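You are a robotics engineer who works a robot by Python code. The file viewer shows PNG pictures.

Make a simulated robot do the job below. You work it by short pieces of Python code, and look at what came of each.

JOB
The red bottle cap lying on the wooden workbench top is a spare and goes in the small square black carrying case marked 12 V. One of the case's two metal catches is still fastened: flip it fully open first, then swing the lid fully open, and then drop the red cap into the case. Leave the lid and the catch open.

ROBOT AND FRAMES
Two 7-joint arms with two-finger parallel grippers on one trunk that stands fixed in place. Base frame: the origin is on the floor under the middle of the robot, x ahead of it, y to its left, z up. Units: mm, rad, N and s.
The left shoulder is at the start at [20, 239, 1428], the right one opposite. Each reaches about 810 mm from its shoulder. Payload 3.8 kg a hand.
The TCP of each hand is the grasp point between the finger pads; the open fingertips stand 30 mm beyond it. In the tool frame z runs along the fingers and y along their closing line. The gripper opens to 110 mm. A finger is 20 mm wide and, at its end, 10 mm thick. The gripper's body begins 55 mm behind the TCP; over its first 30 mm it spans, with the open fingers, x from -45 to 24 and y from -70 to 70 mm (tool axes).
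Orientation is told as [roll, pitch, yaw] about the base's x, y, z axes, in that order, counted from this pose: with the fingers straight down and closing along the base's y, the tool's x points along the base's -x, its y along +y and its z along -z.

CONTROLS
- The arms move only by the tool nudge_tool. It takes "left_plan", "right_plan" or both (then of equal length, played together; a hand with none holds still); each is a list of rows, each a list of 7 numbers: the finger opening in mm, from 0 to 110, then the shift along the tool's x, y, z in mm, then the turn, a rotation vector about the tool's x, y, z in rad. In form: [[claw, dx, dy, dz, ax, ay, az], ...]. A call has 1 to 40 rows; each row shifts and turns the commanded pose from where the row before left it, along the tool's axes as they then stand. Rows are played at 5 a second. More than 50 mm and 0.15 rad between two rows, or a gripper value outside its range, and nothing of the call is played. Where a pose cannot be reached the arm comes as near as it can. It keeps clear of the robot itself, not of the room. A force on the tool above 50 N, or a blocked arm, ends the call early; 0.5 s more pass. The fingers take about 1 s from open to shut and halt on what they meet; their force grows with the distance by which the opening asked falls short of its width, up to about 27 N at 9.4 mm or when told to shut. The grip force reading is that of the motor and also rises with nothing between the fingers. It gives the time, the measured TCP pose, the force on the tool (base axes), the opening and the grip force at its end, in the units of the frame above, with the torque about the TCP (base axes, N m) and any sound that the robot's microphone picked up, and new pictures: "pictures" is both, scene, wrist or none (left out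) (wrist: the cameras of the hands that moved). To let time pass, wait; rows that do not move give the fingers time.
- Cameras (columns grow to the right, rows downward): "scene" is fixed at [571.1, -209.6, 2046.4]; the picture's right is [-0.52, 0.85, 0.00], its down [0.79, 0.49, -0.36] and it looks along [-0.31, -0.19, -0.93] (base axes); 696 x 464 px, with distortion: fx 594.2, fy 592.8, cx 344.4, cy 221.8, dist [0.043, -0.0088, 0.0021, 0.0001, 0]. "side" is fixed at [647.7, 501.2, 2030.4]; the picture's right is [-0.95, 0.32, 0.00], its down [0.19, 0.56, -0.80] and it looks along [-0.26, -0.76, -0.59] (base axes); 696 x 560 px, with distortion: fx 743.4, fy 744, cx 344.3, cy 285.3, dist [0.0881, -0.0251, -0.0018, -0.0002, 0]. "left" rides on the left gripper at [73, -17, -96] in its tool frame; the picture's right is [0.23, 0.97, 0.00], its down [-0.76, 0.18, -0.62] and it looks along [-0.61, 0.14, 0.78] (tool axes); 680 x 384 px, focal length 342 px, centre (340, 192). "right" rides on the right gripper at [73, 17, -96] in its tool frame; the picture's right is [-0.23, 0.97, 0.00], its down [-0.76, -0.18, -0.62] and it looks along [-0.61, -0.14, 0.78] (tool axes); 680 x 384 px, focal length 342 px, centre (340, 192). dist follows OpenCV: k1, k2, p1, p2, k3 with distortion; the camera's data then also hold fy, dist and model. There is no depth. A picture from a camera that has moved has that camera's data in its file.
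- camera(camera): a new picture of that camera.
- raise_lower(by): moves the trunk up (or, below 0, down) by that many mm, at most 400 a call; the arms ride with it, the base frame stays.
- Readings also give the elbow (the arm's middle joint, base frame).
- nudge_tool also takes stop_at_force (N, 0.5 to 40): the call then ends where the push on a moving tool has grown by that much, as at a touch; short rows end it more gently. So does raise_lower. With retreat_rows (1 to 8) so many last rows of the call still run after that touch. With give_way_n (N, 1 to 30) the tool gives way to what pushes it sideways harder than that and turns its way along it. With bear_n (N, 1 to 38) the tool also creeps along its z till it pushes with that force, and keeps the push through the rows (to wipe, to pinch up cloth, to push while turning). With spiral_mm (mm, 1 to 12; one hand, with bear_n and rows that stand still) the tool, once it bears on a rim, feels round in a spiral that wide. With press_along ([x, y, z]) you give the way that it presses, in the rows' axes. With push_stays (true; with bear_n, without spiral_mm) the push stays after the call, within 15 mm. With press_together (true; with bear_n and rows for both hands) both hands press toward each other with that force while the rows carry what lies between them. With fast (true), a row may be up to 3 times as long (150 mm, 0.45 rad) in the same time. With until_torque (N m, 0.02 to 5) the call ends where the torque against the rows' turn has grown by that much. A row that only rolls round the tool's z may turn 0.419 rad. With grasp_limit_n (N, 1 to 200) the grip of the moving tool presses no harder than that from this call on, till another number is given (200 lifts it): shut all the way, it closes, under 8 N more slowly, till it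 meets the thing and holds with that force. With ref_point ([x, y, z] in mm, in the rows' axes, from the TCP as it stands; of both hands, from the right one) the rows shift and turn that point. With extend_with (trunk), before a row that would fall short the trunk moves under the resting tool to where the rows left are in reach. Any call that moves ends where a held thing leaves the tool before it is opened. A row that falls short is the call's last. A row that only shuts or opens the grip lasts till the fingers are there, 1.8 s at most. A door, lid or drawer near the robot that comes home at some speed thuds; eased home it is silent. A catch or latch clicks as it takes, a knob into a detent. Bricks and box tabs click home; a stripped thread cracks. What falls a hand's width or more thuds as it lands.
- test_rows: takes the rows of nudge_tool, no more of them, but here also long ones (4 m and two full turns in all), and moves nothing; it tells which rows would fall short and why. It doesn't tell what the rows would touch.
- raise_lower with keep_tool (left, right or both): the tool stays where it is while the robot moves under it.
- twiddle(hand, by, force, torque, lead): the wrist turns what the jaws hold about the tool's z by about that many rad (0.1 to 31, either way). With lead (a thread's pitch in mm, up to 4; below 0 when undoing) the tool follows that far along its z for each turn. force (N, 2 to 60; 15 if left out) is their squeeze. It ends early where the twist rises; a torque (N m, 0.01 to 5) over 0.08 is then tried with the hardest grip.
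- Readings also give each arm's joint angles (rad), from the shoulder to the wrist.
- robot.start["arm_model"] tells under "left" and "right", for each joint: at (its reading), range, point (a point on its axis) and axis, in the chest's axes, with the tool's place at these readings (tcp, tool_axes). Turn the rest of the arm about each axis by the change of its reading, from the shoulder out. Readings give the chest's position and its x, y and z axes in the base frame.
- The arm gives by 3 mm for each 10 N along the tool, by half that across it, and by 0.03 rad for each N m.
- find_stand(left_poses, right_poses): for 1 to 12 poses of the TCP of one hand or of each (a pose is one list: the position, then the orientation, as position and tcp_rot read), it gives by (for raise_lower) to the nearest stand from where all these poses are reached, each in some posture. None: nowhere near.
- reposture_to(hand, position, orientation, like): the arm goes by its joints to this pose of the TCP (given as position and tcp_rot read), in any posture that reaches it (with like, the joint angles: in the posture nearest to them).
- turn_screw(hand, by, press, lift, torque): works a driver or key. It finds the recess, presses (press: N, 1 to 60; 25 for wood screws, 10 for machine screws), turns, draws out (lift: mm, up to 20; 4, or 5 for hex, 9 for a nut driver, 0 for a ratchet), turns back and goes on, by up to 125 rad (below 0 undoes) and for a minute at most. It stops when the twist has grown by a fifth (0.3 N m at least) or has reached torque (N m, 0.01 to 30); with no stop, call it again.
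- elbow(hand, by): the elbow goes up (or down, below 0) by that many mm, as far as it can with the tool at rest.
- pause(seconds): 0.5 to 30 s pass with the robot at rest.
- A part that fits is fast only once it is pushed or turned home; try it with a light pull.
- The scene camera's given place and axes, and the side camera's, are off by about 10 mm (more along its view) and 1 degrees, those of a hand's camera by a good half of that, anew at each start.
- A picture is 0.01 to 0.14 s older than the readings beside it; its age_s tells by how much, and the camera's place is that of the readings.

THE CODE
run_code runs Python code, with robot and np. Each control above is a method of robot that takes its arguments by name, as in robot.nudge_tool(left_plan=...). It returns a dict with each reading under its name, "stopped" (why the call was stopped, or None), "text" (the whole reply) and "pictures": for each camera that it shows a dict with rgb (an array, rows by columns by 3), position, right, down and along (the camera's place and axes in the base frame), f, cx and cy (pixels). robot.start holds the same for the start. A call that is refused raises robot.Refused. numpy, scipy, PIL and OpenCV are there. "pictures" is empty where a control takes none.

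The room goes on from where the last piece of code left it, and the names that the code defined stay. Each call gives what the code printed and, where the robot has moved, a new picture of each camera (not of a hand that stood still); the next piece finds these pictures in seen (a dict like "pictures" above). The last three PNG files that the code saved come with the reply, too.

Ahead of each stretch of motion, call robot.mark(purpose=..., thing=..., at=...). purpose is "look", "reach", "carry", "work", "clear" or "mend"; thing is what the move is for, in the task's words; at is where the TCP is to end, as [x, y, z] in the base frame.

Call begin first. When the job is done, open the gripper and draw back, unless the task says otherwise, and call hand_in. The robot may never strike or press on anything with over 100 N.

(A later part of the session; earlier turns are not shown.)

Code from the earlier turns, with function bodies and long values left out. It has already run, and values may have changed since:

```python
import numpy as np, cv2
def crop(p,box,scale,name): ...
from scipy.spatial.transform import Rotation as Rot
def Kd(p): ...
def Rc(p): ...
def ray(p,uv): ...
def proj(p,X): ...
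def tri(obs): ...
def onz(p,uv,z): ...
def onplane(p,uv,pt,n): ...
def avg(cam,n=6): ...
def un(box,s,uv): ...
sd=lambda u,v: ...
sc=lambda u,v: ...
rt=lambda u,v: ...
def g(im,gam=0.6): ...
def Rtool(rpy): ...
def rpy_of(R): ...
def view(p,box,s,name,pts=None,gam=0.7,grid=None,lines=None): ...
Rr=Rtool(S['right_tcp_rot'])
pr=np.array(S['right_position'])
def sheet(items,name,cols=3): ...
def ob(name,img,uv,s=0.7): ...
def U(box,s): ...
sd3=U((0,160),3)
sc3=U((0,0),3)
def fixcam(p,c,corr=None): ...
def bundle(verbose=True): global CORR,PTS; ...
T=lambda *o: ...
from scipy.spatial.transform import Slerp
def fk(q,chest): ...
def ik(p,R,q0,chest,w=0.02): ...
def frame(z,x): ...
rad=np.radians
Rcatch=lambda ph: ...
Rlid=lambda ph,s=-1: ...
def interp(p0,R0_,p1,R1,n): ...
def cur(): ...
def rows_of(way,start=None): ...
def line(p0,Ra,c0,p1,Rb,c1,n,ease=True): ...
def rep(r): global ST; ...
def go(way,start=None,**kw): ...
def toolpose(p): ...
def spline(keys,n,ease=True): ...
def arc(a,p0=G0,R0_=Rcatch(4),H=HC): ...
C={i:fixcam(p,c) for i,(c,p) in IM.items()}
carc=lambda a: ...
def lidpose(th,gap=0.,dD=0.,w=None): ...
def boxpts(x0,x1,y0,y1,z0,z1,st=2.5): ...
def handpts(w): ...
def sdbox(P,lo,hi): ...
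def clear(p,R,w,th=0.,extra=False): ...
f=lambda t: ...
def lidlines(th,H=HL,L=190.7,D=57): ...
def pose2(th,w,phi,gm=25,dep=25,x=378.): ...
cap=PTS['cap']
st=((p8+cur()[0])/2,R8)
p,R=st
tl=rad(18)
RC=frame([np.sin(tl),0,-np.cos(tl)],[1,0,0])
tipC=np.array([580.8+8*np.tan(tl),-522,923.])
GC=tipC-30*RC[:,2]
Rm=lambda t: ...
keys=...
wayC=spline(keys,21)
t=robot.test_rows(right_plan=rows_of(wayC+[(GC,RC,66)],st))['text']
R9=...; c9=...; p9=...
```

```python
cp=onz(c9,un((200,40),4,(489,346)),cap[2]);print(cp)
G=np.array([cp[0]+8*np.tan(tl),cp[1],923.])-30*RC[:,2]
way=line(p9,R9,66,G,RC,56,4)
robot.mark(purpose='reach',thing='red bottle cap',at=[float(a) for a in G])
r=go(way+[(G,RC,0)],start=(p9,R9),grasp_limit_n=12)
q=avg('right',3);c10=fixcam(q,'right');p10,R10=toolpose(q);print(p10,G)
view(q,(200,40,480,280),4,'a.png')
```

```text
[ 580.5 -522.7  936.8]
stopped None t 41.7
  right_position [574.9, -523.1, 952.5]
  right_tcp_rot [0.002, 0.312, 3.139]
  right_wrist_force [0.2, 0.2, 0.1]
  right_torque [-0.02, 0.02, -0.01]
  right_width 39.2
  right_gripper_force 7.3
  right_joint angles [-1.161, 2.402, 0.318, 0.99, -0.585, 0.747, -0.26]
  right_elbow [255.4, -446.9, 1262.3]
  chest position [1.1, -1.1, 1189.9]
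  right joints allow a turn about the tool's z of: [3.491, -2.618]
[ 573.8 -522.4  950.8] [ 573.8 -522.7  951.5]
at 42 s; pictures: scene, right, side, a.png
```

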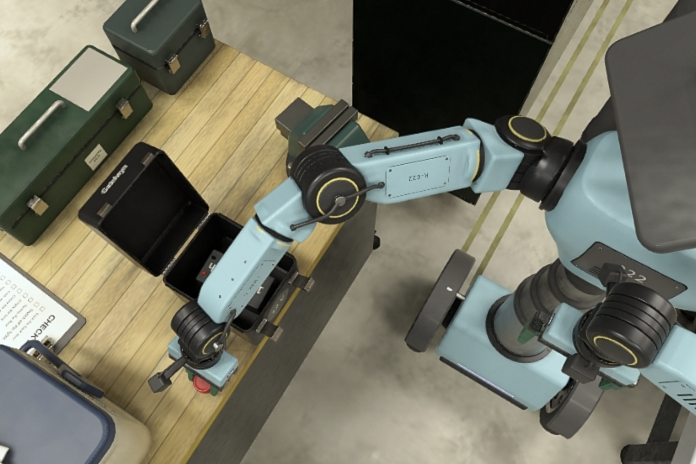

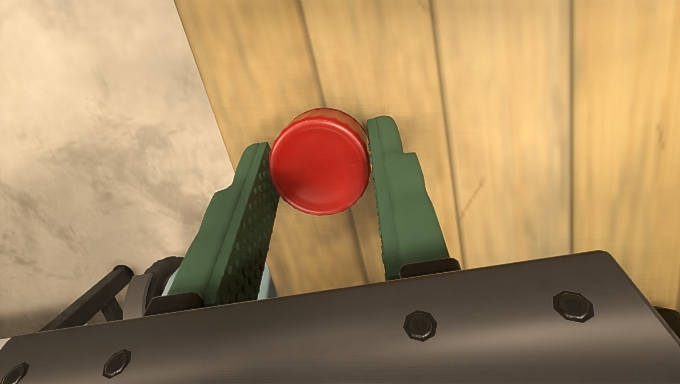

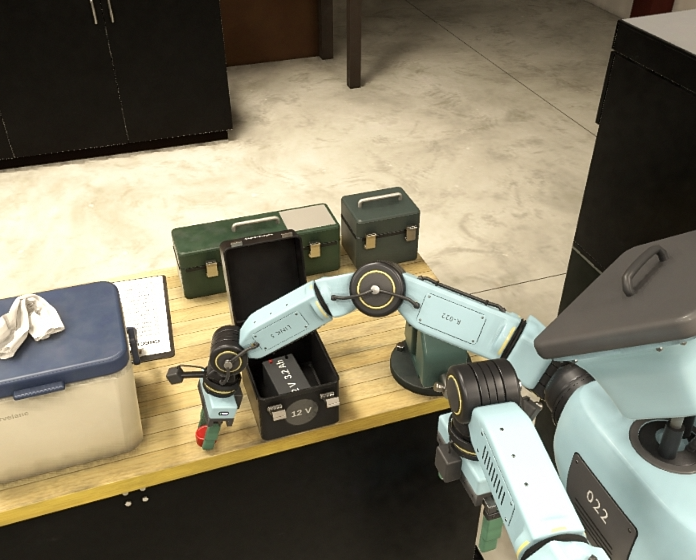

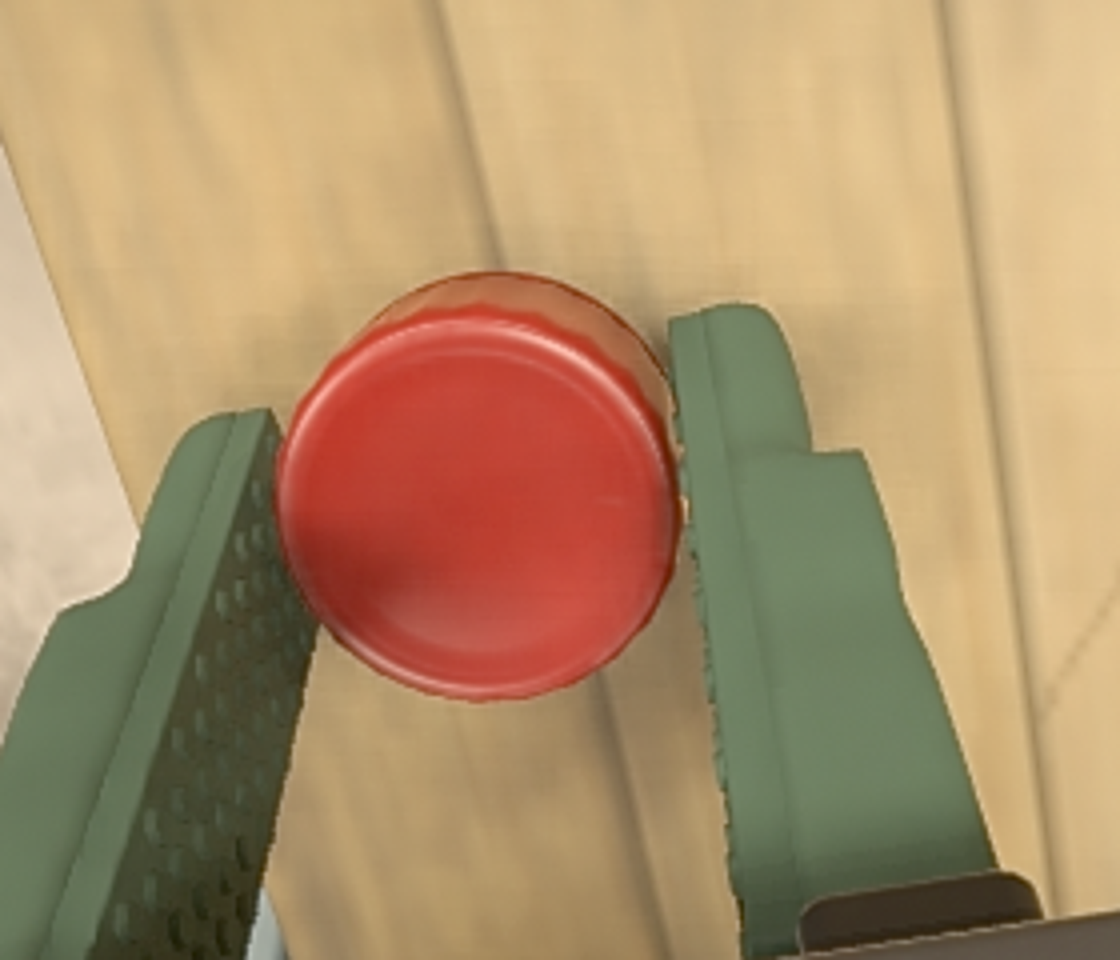

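```python
off=np.array([cp[0],cp[1],926])-p10
DP=np.array([453.5,-532,976])-off;UP=DP+[0,0,72]
keysD=[(p10,R10,0),(p10+[-5,0,60],RC,0),(p10+[-42,-3,135],RC,0),([DP[0]+28,DP[1]+2,p10[2]+135],RC,0),(UP,RC,0)]
wayD=spline(keysD,12)
for k in wayD:
    cc=k[0]+off;W=cc+boxpts(-20,20,-20,20,-11,11)
    print(k[0],round(float(sdbox(W,[321,-668,917],[481,-477,1031]).min()),1),clear(k[0],k[1],39,105.5))
t=robot.test_rows(right_plan=rows_of(wayD+[(DP,RC,0)],(p10,R10)))['text'];print(t)
if t.startswith('every'):
    robot.mark(purpose='carry',thing='red bottle cap',at=[float(a) for a in DP])
    r=go(wayD,start=(p10,R10))
    q=avg('right',4);c11=fixcam(q,'right');p11,R11=toolpose(q);print(p11,UP)
    ringat=lambda z:[np.array([453.5,-532,z])+[19.6*np.cos(a),19.6*np.sin(a),0] for a in np.linspace(0,2*np.pi,25)]
    L=[proj(c11,[[477,-490,1031],[477,-650,1031]]),proj(c11,[[427.8,-503.4,981],[439.4,-635,981]]),proj(c11,ringat(981)),proj(c11,[[477,-490,981],[477,-650,981]])]
    view(q,(140,0,560,290),3,'a.png',lines=L,gam=0.5)
```

```text
[ 573.6 -522.4  961.6] 79.3 {'f+': ('bench', 12.1), 'f-': ('bench', 12.0), 'body': ('case', 1.6), 'cam': ('tub', 32.0)}
[ 572.7 -522.4  977.2] 78.4 {'f+': ('bench', 27.6), 'f-': ('bench', 27.5), 'body': ('case', 7.8), 'cam': ('tub', 32.9)}
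[ 570.7 -522.4  996.2] 76.4 {'f+': ('bench', 46.6), 'f-': ('bench', 46.5), 'body': ('case', 25.9), 'cam': ('tub', 34.9)}
[ 567.7 -522.5 1017.7] 73.4 {'f+': ('case', 67.3), 'f-': ('case', 67.3), 'body': ('case', 36.7), 'cam': ('tub', 38.0)}
[ 560.3 -523.  1045.5] 66.0 {'f+': ('case', 68.9), 'f-': ('case', 68.9), 'body': ('case', 56.4), 'cam': ('tub', 45.3)}
[ 548.3 -524.1 1072.2] 54.3 {'f+': ('case', 66.8), 'f-': ('case', 66.8), 'body': ('case', 80.0), 'cam': ('tub', 60.4)}
[ 533.6 -525.3 1085.7] 43.6 {'f+': ('case', 57.2), 'f-': ('case', 57.2), 'body': ('case', 93.1), 'cam': ('tub', 79.0)}
[ 513.6 -526.8 1085.8] 27.1 {'f+': ('case', 39.8), 'f-': ('case', 39.8), 'body': ('case', 93.2), 'cam': ('tub', 97.7)}
[ 489.3 -528.7 1085.8] 19.0 {'f+': ('case', 24.6), 'f-': ('case', 24.6), 'body': ('case', 93.2), 'cam': ('tub', 120.8)}
[ 470.  -530.1 1085.3] 18.4 {'f+': ('case', 23.5), 'f-': ('case', 23.5), 'body': ('case', 92.7), 'cam': ('lid', 132.8)}
[ 456.  -531.1 1078.9] 12.1 {'f+': ('case', 21.7), 'f-': ('case', 21.7), 'body': ('case', 86.3), 'cam': ('lid', 129.1)}
[ 446.8 -531.7 1072.8] 6.0 {'f+': ('case', 19.4), 'f-': ('case', 19.4), 'body': ('case', 80.2), 'cam': ('lid', 126.8)}
every row is in reach
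stopped None t 44.6
  right_position [449.7, -532.0, 1075.8]
  right_tcp_rot [-0.004, 0.31, 3.137]
  right_wrist_force [0.9, -0.7, 0.4]
  right_torque [0.04, 0.02, -0.01]
  right_width 39.2
  right_gripper_force 10.8
  right_joint angles [-0.347, 2.257, -0.122, 1.587, -0.82, 0.81, -0.089]
  right_elbow [116.5, -490.5, 1366.0]
  chest position [1.1, -1.1, 1189.9]
  right joints allow a turn about the tool's z of: [3.491, -3.142]
[ 447.1 -531.2 1075.3] [ 446.8 -531.7 1072.8]
at 45 s; pictures: scene, right, side, a.png
```

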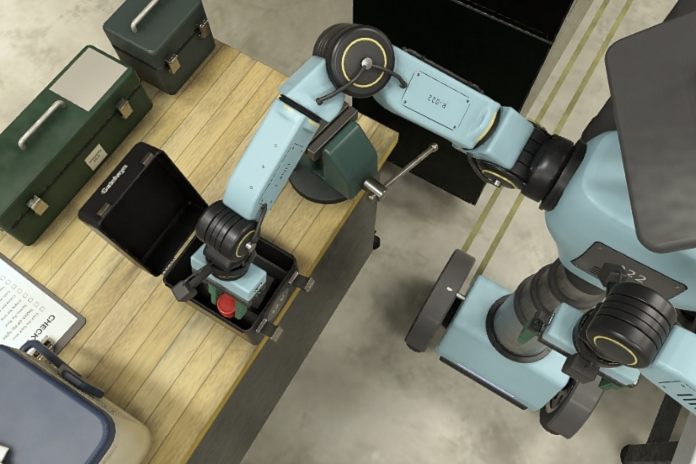

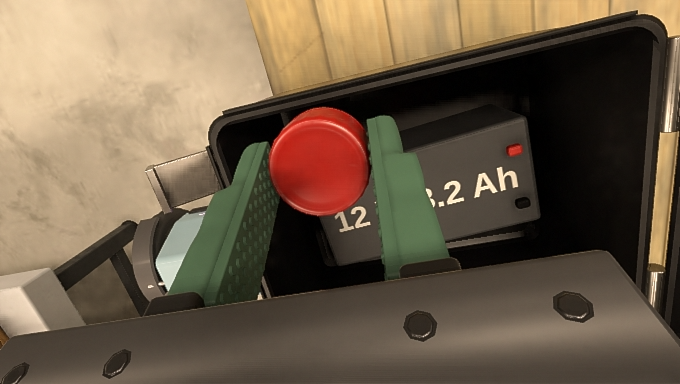

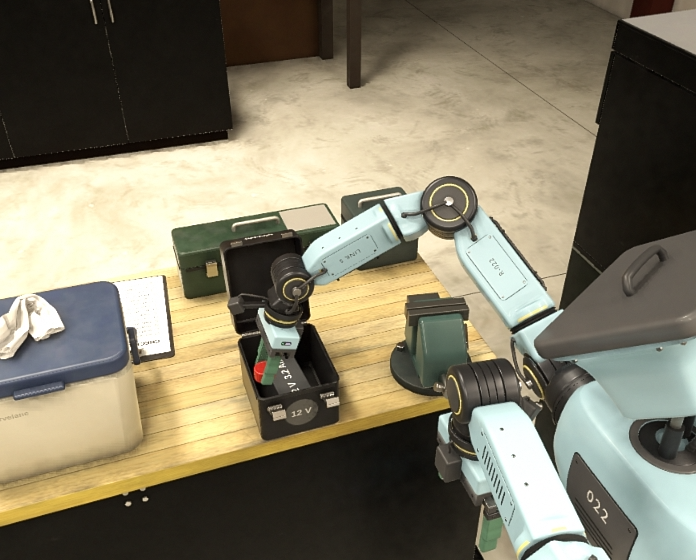

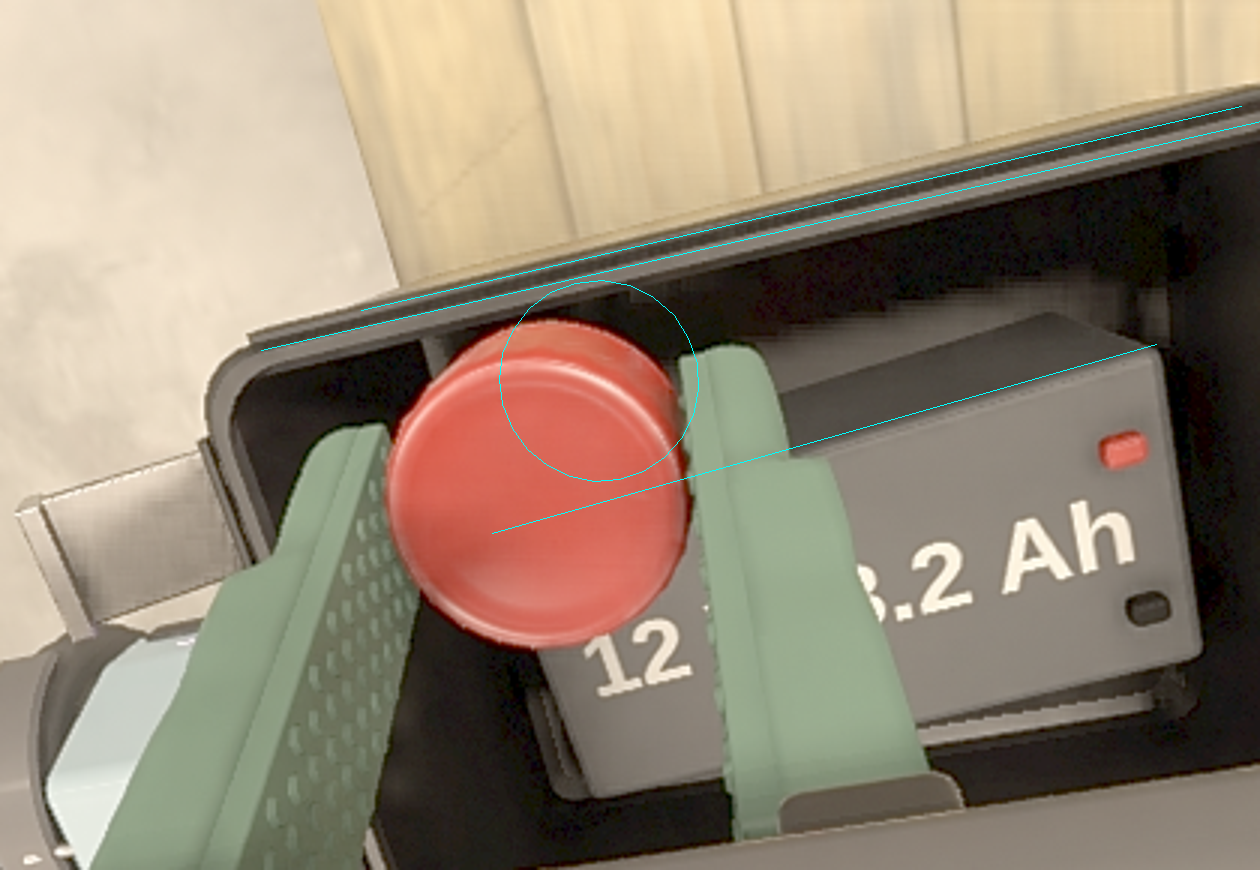

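```python
v3=U((140,0),3)
wall=[onz(c11,v3(*uv),1031) for uv in [(330,357),(700,268),(1100,173)]];bat=[onz(c11,v3(*uv),981) for uv in [(850,437),(1150,350)]]
print(wall,bat)
capnow=p11+R11@(R10.T@off);print('cap now',capnow)
yd=-529.;xb=np.polyval(np.polyfit([b[1] for b in bat]+[-503.4],[b[0] for b in bat]+[427.8],1),yd);xw=np.mean([w[0] for w in wall[:2]]);print(xb,xw)
DP=p11+np.array([(xb+xw)/2,yd,977])-capnow
way=[(p11+(DP-p11)*np.array([min(1,2.5*t),min(1,2.5*t),t]),R11,0) for t in (.2,.45,.7,.88,1.0)]
print(DP,clear(DP,R11,48,105.5))
robot.mark(purpose='carry',thing='red bottle cap',at=[float(a) for a in DP])
r=go(way,start=(p11,R11),stop_at_force=4)
q=avg('right',3);view(q,(140,0,560,290),3,'a.png',gam=0.5)
```

```text
[array([ 473.9, -499.9, 1031. ]), array([ 474.6, -555.7, 1031. ]), array([ 475.2, -609.2, 1031. ])] [array([ 433.3, -578. ,  981. ]), array([ 438.6, -633.8,  981. ])]
cap now [ 453.8 -531.4 1050.4]
429.72924830818823 474.24950326190077
[ 445.4 -528.9 1001.8] {'f+': ('case', 12.0), 'f-': ('case', 7.9), 'body': ('case', 9.6), 'cam': ('case', 63.8)}
stopped None t 47.9
  right_position [445.1, -529.0, 1001.4]
  right_tcp_rot [-0.004, 0.31, 3.137]
  right_wrist_force [0.7, 0.4, 1.2]
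  right_torque [0.0, 0.0, 0.01]
  right_width 39.2
  right_gripper_force 10.6
  right_joint angles [-0.501, 2.217, -0.12, 1.625, -0.883, 0.632, -0.051]
  right_elbow [136.5, -496.1, 1344.2]
  chest position [1.1, -1.1, 1189.9]
  right joints allow a turn about the tool's z of: [3.665, -3.142]
at 48 s; pictures: scene, right, side, a.png
```

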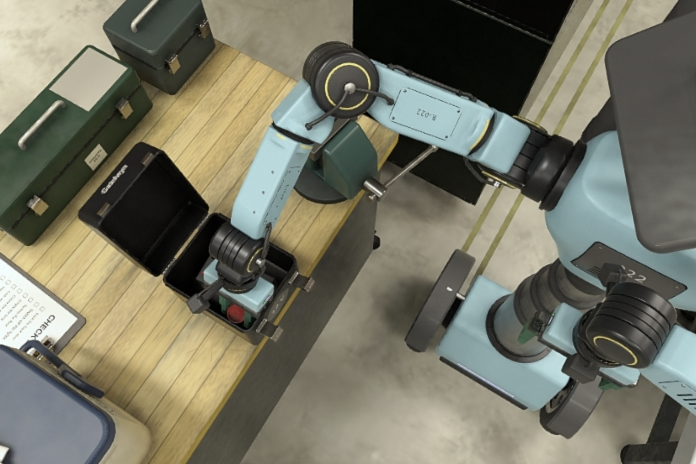

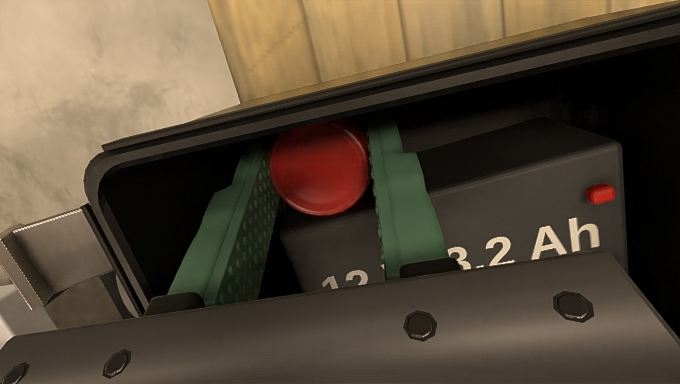

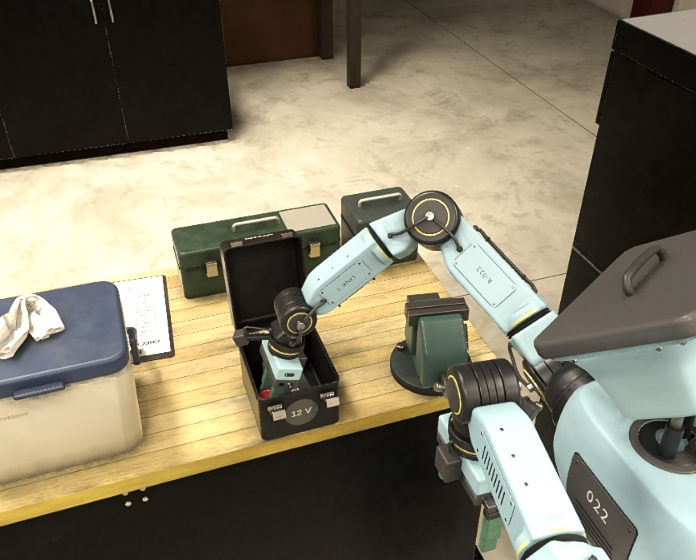

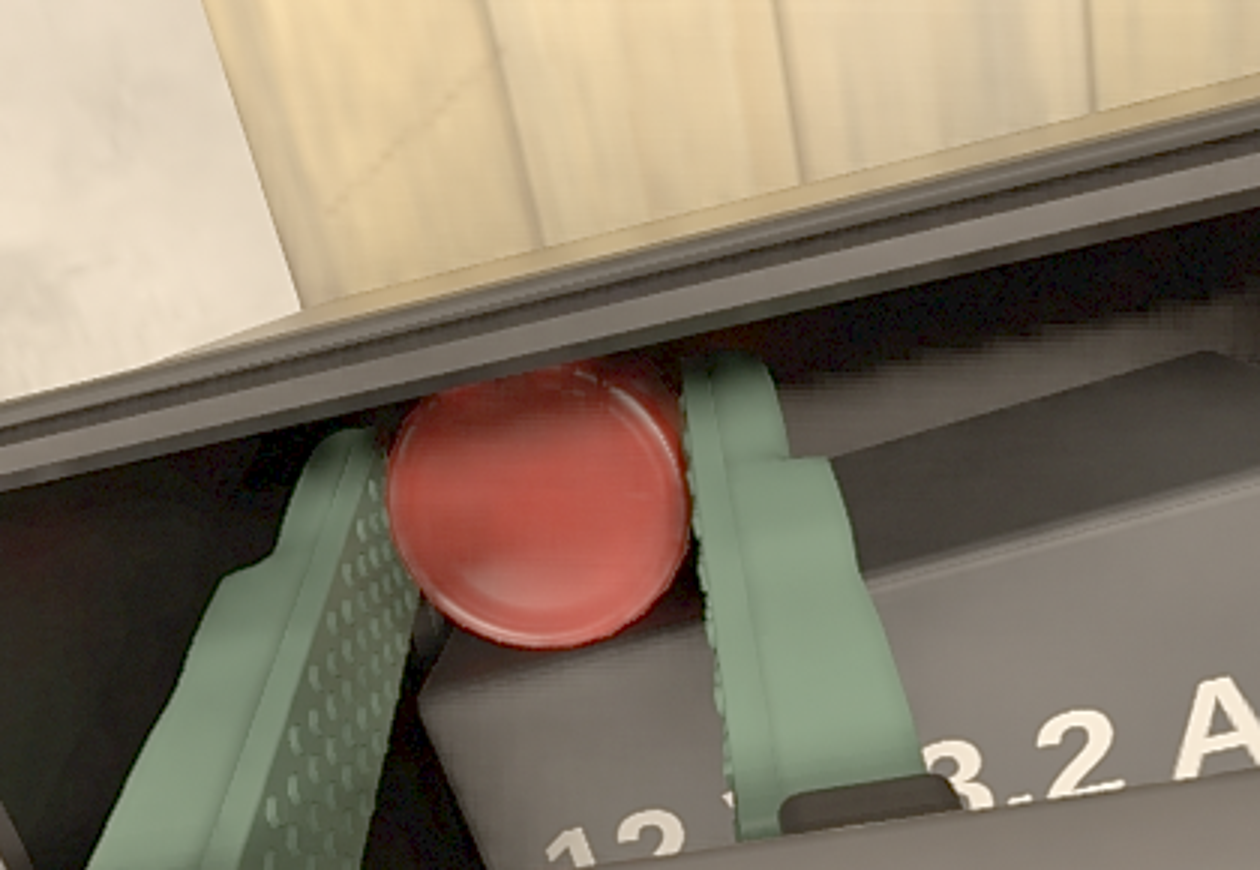

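```python
p,R=cur()
END=np.array([370,-460,1210.])
keys=[(p,R,48),(p+[-1,0,45],R,48),(p+[-8,3,95],R,52),(END,R,110)]
wayE=spline(keys,12)
print(min(min(v[1] for v in clear(*k,105.5).values()) for k in wayE))
t=robot.test_rows(right_plan=rows_of(wayE,(p,R)))['text'];print(t)
robot.mark(purpose='clear',thing='red bottle cap',at=[float(a) for a in END])
r=go([(p,R,48),(p,R,48)]+wayE,start=(p,R))
scq=avg('scene',4);sdq=avg('side',4)
view(scq,(60,120,340,400),4,'a.png',gam=0.55)
view(sdq,(190,215,380,460),4,'b.png',gam=0.55)
```

```text
7.9
every row is in reach
stopped None t 51.1
  right_position [370.9, -460.5, 1211.0]
  right_tcp_rot [0.0, 0.315, -3.139]
  right_wrist_force [0.2, 0.9, 0.2]
  right_torque [0.03, -0.04, 0.02]
  right_width 109.8
  right_gripper_force 0.1
  right_joint angles [0.155, 2.347, -0.141, 1.855, -0.848, 1.115, 0.117]
  right_elbow [17.0, -472.8, 1415.1]
  chest position [0.6, -0.2, 1189.5]
  right joints allow a turn about the tool's z of: [2.967, -3.316]
at 51 s; pictures: scene, right, side, a.png, b.png
```

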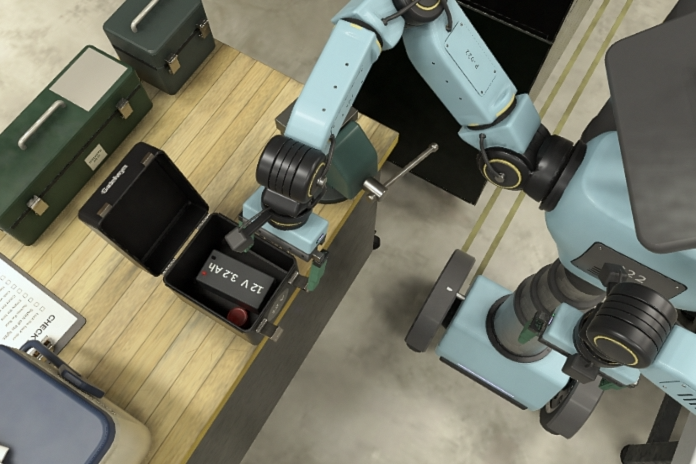

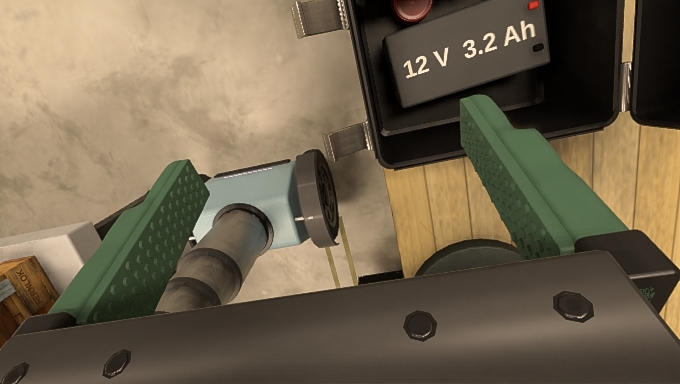

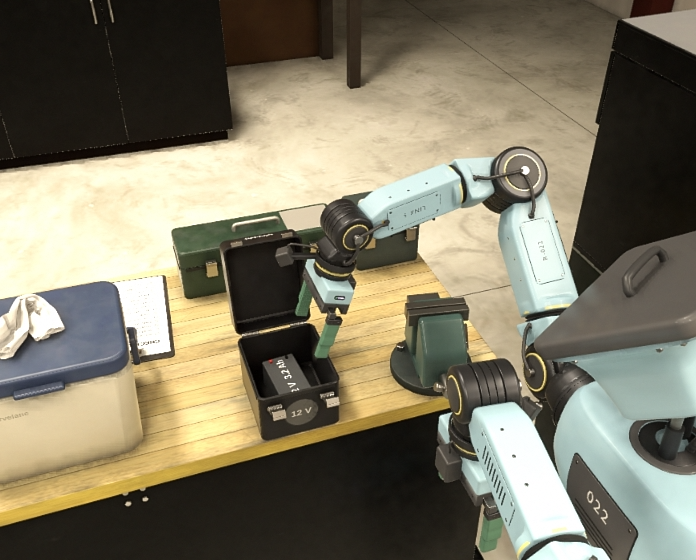

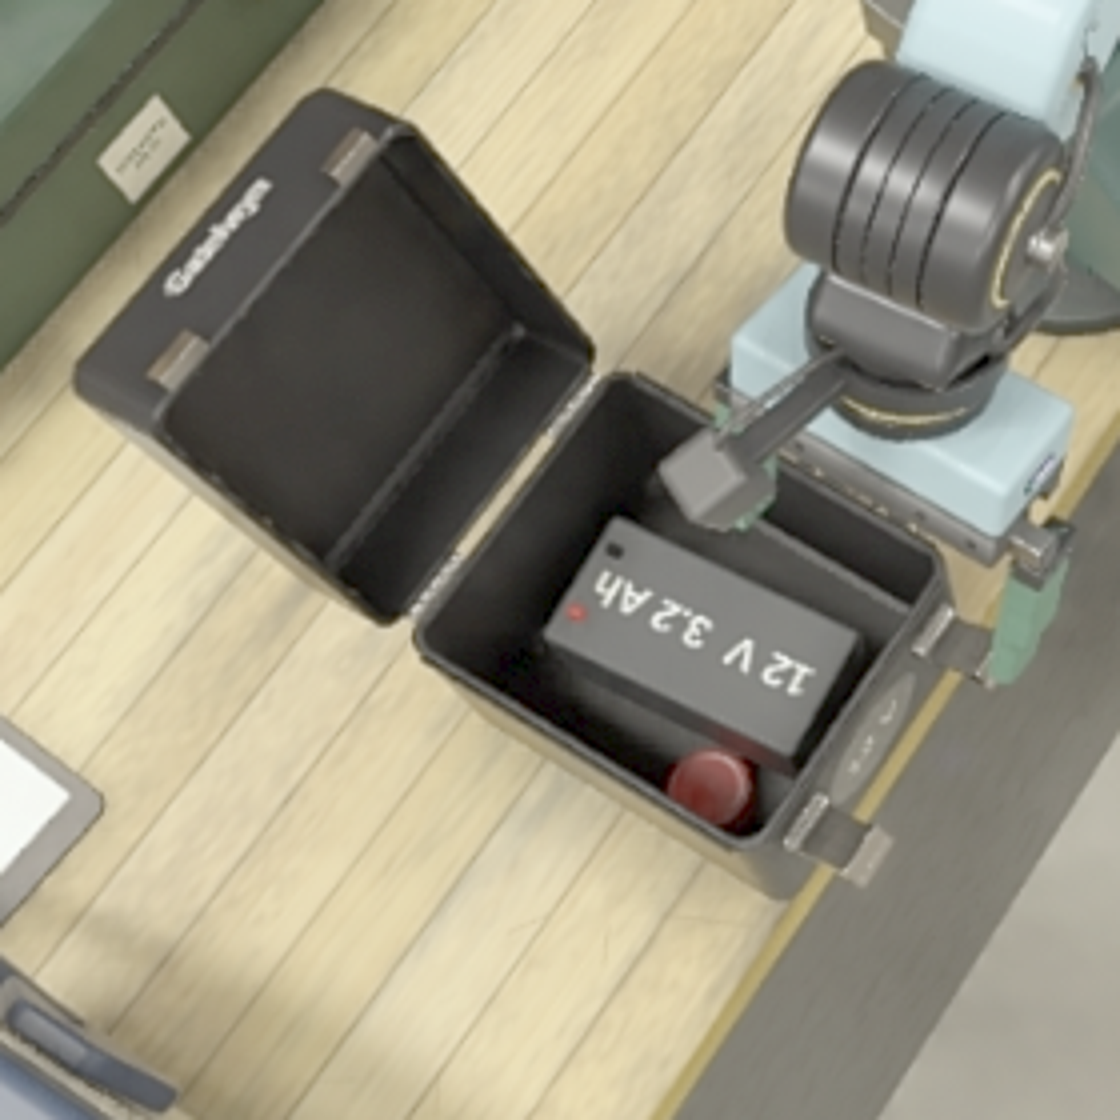

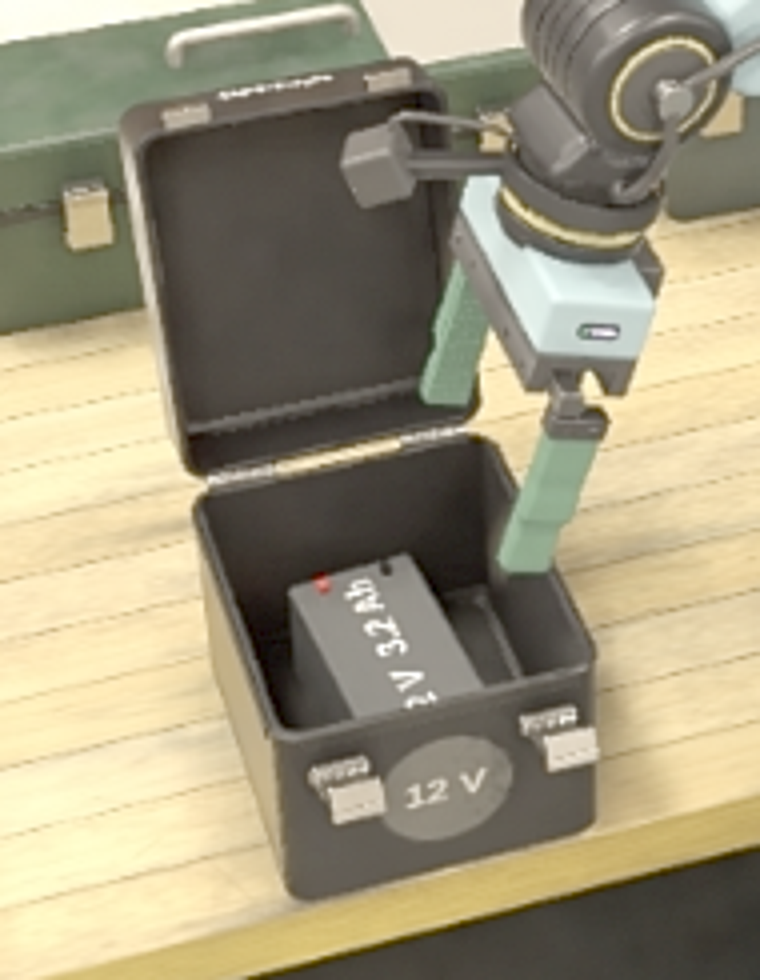

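Request:
hand_in()

```text
Handed in.
```

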